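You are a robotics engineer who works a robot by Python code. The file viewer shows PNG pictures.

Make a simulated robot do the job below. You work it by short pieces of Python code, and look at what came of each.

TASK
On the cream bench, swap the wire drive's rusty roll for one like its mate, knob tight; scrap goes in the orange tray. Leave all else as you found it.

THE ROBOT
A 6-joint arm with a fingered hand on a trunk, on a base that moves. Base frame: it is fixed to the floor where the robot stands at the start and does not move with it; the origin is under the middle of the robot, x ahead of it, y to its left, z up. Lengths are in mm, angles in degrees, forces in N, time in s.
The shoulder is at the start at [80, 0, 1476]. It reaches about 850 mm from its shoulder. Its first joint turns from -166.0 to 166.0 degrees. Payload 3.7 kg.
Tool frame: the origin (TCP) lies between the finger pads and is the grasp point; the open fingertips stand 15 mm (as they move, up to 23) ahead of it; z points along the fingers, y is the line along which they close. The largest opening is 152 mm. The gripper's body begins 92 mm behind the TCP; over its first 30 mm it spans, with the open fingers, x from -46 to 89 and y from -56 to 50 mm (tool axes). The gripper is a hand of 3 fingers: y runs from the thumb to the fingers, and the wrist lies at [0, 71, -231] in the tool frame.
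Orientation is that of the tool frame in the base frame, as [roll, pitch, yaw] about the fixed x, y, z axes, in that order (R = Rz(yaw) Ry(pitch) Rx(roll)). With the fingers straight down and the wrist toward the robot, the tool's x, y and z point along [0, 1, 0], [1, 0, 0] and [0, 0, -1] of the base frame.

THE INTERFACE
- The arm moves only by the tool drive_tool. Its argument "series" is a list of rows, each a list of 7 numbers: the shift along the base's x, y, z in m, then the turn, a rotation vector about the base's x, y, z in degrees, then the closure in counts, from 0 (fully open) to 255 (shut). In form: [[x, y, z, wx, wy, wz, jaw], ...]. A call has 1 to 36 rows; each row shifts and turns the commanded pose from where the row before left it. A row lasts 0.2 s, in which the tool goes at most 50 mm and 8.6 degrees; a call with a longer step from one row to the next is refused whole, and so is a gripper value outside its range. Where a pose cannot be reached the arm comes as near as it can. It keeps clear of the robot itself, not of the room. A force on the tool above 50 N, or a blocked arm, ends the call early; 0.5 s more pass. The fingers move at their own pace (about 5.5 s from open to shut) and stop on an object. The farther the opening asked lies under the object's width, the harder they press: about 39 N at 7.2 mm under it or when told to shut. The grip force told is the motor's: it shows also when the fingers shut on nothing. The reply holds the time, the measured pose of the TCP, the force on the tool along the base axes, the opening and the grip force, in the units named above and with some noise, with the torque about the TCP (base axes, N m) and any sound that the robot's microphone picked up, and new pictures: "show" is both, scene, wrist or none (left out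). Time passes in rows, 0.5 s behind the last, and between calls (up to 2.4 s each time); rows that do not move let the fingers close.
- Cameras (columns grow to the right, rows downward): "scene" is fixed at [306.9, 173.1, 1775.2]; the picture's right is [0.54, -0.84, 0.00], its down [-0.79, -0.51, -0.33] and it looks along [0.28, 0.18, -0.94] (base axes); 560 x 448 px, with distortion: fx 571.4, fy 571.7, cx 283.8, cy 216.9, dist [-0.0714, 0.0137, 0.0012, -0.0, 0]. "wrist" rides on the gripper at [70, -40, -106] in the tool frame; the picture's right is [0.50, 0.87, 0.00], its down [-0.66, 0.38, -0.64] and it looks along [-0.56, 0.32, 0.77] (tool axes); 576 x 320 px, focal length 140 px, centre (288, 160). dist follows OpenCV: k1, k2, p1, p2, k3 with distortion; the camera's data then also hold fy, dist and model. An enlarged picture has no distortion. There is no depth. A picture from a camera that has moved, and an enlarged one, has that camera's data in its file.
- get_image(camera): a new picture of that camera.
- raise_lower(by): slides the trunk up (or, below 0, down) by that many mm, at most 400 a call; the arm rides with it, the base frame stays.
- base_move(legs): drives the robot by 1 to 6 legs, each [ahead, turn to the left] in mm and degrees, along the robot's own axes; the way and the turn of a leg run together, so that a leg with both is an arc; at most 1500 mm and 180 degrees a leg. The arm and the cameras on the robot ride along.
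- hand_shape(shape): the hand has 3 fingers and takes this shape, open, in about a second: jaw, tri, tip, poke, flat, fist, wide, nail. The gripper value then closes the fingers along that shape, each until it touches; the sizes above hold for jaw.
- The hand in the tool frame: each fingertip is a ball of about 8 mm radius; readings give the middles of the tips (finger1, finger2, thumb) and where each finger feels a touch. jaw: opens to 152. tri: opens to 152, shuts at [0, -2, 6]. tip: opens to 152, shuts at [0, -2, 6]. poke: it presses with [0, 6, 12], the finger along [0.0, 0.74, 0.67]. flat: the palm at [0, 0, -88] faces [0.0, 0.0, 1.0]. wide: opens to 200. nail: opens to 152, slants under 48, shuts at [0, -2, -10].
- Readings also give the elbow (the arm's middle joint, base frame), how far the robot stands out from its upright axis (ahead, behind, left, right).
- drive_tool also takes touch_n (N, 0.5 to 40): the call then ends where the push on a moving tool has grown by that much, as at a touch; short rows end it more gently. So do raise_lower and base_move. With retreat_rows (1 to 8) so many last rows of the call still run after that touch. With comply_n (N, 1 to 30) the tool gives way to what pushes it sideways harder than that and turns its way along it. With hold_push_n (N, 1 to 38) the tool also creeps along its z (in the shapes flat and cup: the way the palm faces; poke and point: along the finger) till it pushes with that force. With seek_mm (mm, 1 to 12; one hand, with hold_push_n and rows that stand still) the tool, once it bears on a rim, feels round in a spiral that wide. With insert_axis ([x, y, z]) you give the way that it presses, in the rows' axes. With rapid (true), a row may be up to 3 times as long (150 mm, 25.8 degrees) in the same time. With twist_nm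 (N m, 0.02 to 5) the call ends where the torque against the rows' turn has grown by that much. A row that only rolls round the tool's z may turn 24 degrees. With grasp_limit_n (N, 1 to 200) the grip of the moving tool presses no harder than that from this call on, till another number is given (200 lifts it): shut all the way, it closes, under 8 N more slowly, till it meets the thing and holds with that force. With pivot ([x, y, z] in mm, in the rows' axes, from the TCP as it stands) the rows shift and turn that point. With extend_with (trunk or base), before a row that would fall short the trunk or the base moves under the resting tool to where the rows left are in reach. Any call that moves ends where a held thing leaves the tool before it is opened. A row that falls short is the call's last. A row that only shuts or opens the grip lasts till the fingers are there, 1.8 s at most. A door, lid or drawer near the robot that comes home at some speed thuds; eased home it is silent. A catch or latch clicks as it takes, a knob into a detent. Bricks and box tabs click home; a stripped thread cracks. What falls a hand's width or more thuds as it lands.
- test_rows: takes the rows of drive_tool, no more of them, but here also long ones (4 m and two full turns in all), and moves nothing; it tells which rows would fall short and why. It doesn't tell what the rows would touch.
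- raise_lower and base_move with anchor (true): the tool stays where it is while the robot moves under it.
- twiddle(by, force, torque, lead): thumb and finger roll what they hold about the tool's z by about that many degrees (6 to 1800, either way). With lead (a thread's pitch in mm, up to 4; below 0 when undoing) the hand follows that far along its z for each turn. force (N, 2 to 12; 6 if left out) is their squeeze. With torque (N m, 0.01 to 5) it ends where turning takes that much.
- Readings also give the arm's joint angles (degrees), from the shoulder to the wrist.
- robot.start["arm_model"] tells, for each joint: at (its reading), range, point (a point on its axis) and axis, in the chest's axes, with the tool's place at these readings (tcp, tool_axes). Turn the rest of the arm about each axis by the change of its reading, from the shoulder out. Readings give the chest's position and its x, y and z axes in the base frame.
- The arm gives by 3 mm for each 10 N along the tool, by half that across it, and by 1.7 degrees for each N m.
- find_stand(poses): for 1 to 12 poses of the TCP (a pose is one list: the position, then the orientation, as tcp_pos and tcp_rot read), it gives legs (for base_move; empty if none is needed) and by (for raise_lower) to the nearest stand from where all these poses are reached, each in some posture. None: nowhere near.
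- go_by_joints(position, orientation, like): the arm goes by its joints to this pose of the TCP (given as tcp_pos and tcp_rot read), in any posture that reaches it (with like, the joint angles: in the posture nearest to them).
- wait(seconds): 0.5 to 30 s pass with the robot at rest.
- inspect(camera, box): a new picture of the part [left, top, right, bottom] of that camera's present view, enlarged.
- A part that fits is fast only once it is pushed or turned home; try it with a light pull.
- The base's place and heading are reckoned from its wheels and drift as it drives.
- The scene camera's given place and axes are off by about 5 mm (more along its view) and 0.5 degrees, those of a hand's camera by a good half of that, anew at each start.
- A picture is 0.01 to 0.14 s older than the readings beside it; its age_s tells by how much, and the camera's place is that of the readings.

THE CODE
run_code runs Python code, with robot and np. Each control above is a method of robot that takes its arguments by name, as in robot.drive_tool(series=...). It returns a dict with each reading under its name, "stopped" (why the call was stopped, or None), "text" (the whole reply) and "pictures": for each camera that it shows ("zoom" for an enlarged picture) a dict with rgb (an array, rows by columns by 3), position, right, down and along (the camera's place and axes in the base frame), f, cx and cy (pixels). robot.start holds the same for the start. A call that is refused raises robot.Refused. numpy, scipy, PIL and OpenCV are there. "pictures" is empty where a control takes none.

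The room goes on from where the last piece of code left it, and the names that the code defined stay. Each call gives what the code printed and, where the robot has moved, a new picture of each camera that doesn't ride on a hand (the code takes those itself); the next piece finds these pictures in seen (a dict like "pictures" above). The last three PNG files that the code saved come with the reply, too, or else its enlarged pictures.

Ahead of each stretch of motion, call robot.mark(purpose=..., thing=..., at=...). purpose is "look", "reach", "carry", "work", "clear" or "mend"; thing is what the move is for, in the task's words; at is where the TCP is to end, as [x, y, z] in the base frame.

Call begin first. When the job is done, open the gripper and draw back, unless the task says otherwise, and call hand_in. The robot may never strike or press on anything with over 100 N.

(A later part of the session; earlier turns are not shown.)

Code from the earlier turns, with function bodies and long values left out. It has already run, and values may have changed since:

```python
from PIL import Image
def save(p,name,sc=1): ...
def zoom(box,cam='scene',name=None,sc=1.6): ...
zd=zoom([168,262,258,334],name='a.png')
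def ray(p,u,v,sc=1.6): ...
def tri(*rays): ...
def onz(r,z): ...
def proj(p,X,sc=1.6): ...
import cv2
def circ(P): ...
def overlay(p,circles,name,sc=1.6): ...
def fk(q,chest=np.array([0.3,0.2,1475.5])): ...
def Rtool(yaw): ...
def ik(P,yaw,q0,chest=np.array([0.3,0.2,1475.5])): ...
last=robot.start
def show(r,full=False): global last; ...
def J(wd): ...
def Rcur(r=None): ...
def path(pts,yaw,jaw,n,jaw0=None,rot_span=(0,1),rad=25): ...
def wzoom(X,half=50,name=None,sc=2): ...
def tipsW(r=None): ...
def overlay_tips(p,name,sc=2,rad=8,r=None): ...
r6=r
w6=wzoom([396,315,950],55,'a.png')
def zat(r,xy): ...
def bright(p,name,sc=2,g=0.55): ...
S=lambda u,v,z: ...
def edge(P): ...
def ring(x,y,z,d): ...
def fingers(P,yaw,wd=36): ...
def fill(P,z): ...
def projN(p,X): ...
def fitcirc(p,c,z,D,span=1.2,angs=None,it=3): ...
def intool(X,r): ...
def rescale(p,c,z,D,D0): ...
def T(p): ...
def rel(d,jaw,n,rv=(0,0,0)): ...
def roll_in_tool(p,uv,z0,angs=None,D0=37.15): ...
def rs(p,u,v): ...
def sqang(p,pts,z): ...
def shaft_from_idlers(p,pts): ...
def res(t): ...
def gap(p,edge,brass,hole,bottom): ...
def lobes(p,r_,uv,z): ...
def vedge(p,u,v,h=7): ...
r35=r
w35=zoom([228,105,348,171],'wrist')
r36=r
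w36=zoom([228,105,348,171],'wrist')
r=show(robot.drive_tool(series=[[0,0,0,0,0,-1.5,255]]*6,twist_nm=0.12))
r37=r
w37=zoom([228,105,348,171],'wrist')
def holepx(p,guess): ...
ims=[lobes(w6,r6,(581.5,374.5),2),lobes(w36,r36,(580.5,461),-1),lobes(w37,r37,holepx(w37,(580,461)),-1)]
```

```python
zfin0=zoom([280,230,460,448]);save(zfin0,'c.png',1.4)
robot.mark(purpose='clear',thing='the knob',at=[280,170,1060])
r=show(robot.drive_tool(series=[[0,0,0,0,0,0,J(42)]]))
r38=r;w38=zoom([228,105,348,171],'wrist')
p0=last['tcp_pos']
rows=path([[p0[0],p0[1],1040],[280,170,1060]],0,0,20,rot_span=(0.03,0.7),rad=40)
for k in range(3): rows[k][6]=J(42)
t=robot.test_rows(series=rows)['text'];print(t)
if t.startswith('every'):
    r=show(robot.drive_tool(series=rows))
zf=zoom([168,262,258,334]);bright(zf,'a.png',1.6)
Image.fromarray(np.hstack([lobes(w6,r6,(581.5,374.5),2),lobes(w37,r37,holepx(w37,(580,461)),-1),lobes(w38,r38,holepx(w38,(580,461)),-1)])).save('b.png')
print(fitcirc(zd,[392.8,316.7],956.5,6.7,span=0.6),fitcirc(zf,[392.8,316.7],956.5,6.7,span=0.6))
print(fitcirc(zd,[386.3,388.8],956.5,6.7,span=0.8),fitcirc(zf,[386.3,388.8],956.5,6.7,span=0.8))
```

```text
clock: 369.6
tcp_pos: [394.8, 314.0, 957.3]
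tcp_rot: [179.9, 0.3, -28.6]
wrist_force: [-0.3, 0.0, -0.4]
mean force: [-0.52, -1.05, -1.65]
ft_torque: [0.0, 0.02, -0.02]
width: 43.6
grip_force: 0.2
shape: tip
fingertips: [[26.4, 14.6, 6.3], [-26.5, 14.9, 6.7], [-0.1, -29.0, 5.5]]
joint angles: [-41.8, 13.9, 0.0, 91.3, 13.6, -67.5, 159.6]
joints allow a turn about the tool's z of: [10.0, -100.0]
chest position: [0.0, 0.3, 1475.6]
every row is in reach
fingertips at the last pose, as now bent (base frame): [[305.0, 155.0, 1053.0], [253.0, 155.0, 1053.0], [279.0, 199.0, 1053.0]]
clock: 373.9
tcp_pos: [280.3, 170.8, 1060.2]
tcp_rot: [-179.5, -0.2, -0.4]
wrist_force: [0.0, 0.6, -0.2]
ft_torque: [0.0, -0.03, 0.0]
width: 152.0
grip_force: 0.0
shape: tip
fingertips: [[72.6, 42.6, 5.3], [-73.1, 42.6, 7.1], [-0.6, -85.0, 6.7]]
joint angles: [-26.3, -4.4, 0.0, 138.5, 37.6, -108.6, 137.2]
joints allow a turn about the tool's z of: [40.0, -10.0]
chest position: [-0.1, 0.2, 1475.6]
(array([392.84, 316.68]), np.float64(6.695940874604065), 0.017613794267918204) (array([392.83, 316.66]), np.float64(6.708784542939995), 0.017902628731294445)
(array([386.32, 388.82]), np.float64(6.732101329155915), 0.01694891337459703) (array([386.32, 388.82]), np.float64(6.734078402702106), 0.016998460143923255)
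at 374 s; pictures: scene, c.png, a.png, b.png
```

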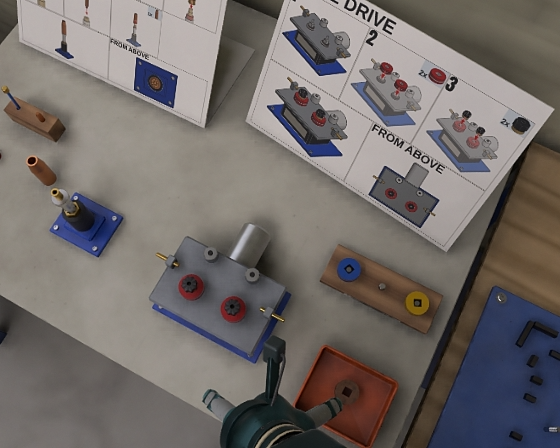

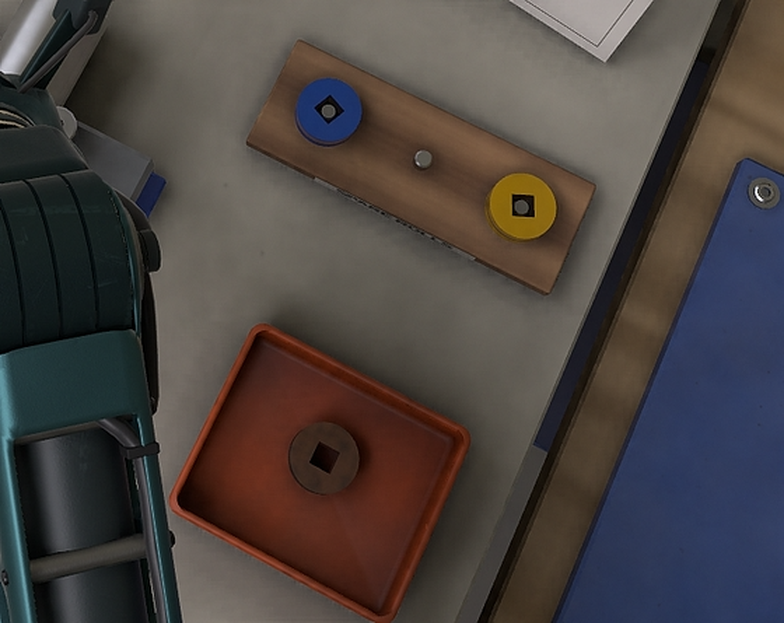

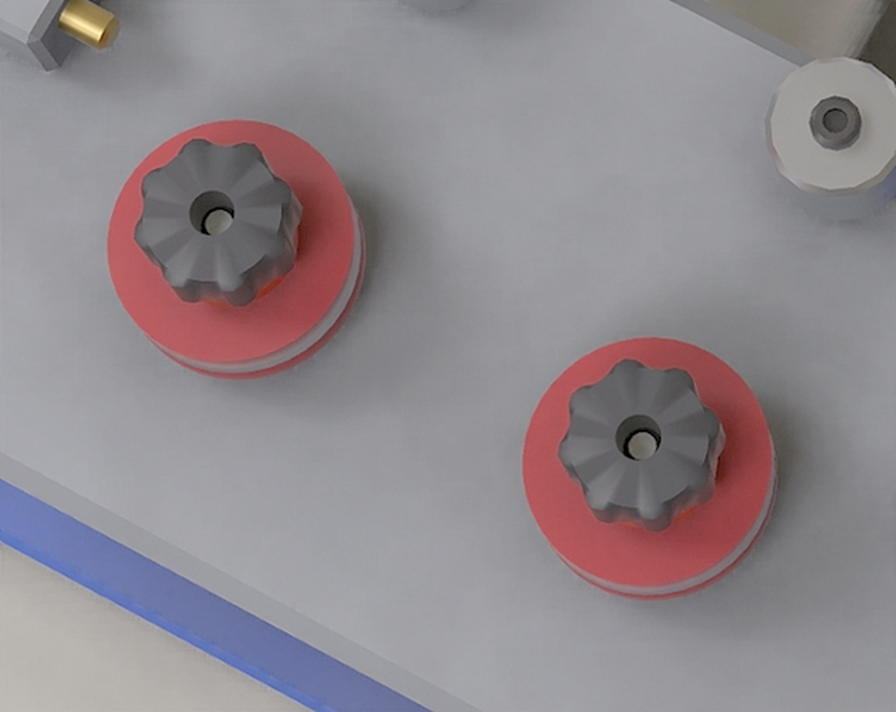

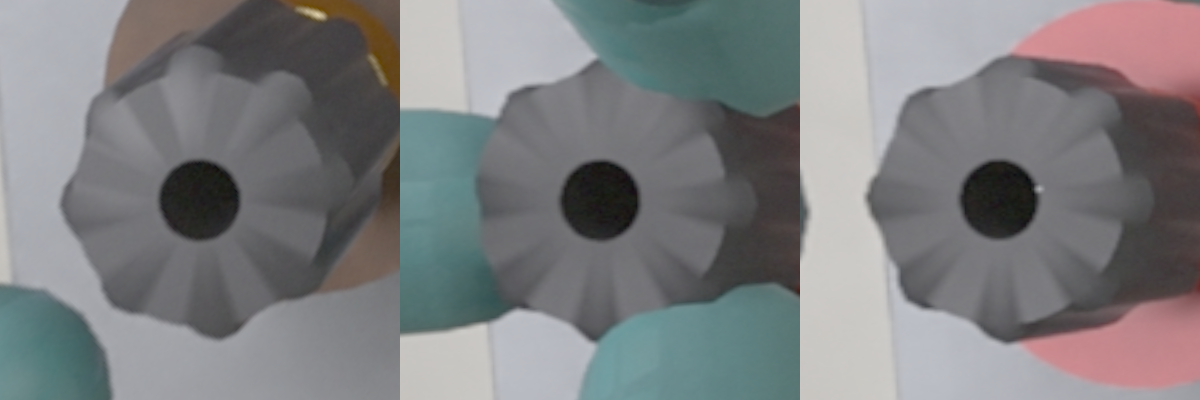

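Request:
hand_in()

```text
Handed in.
```

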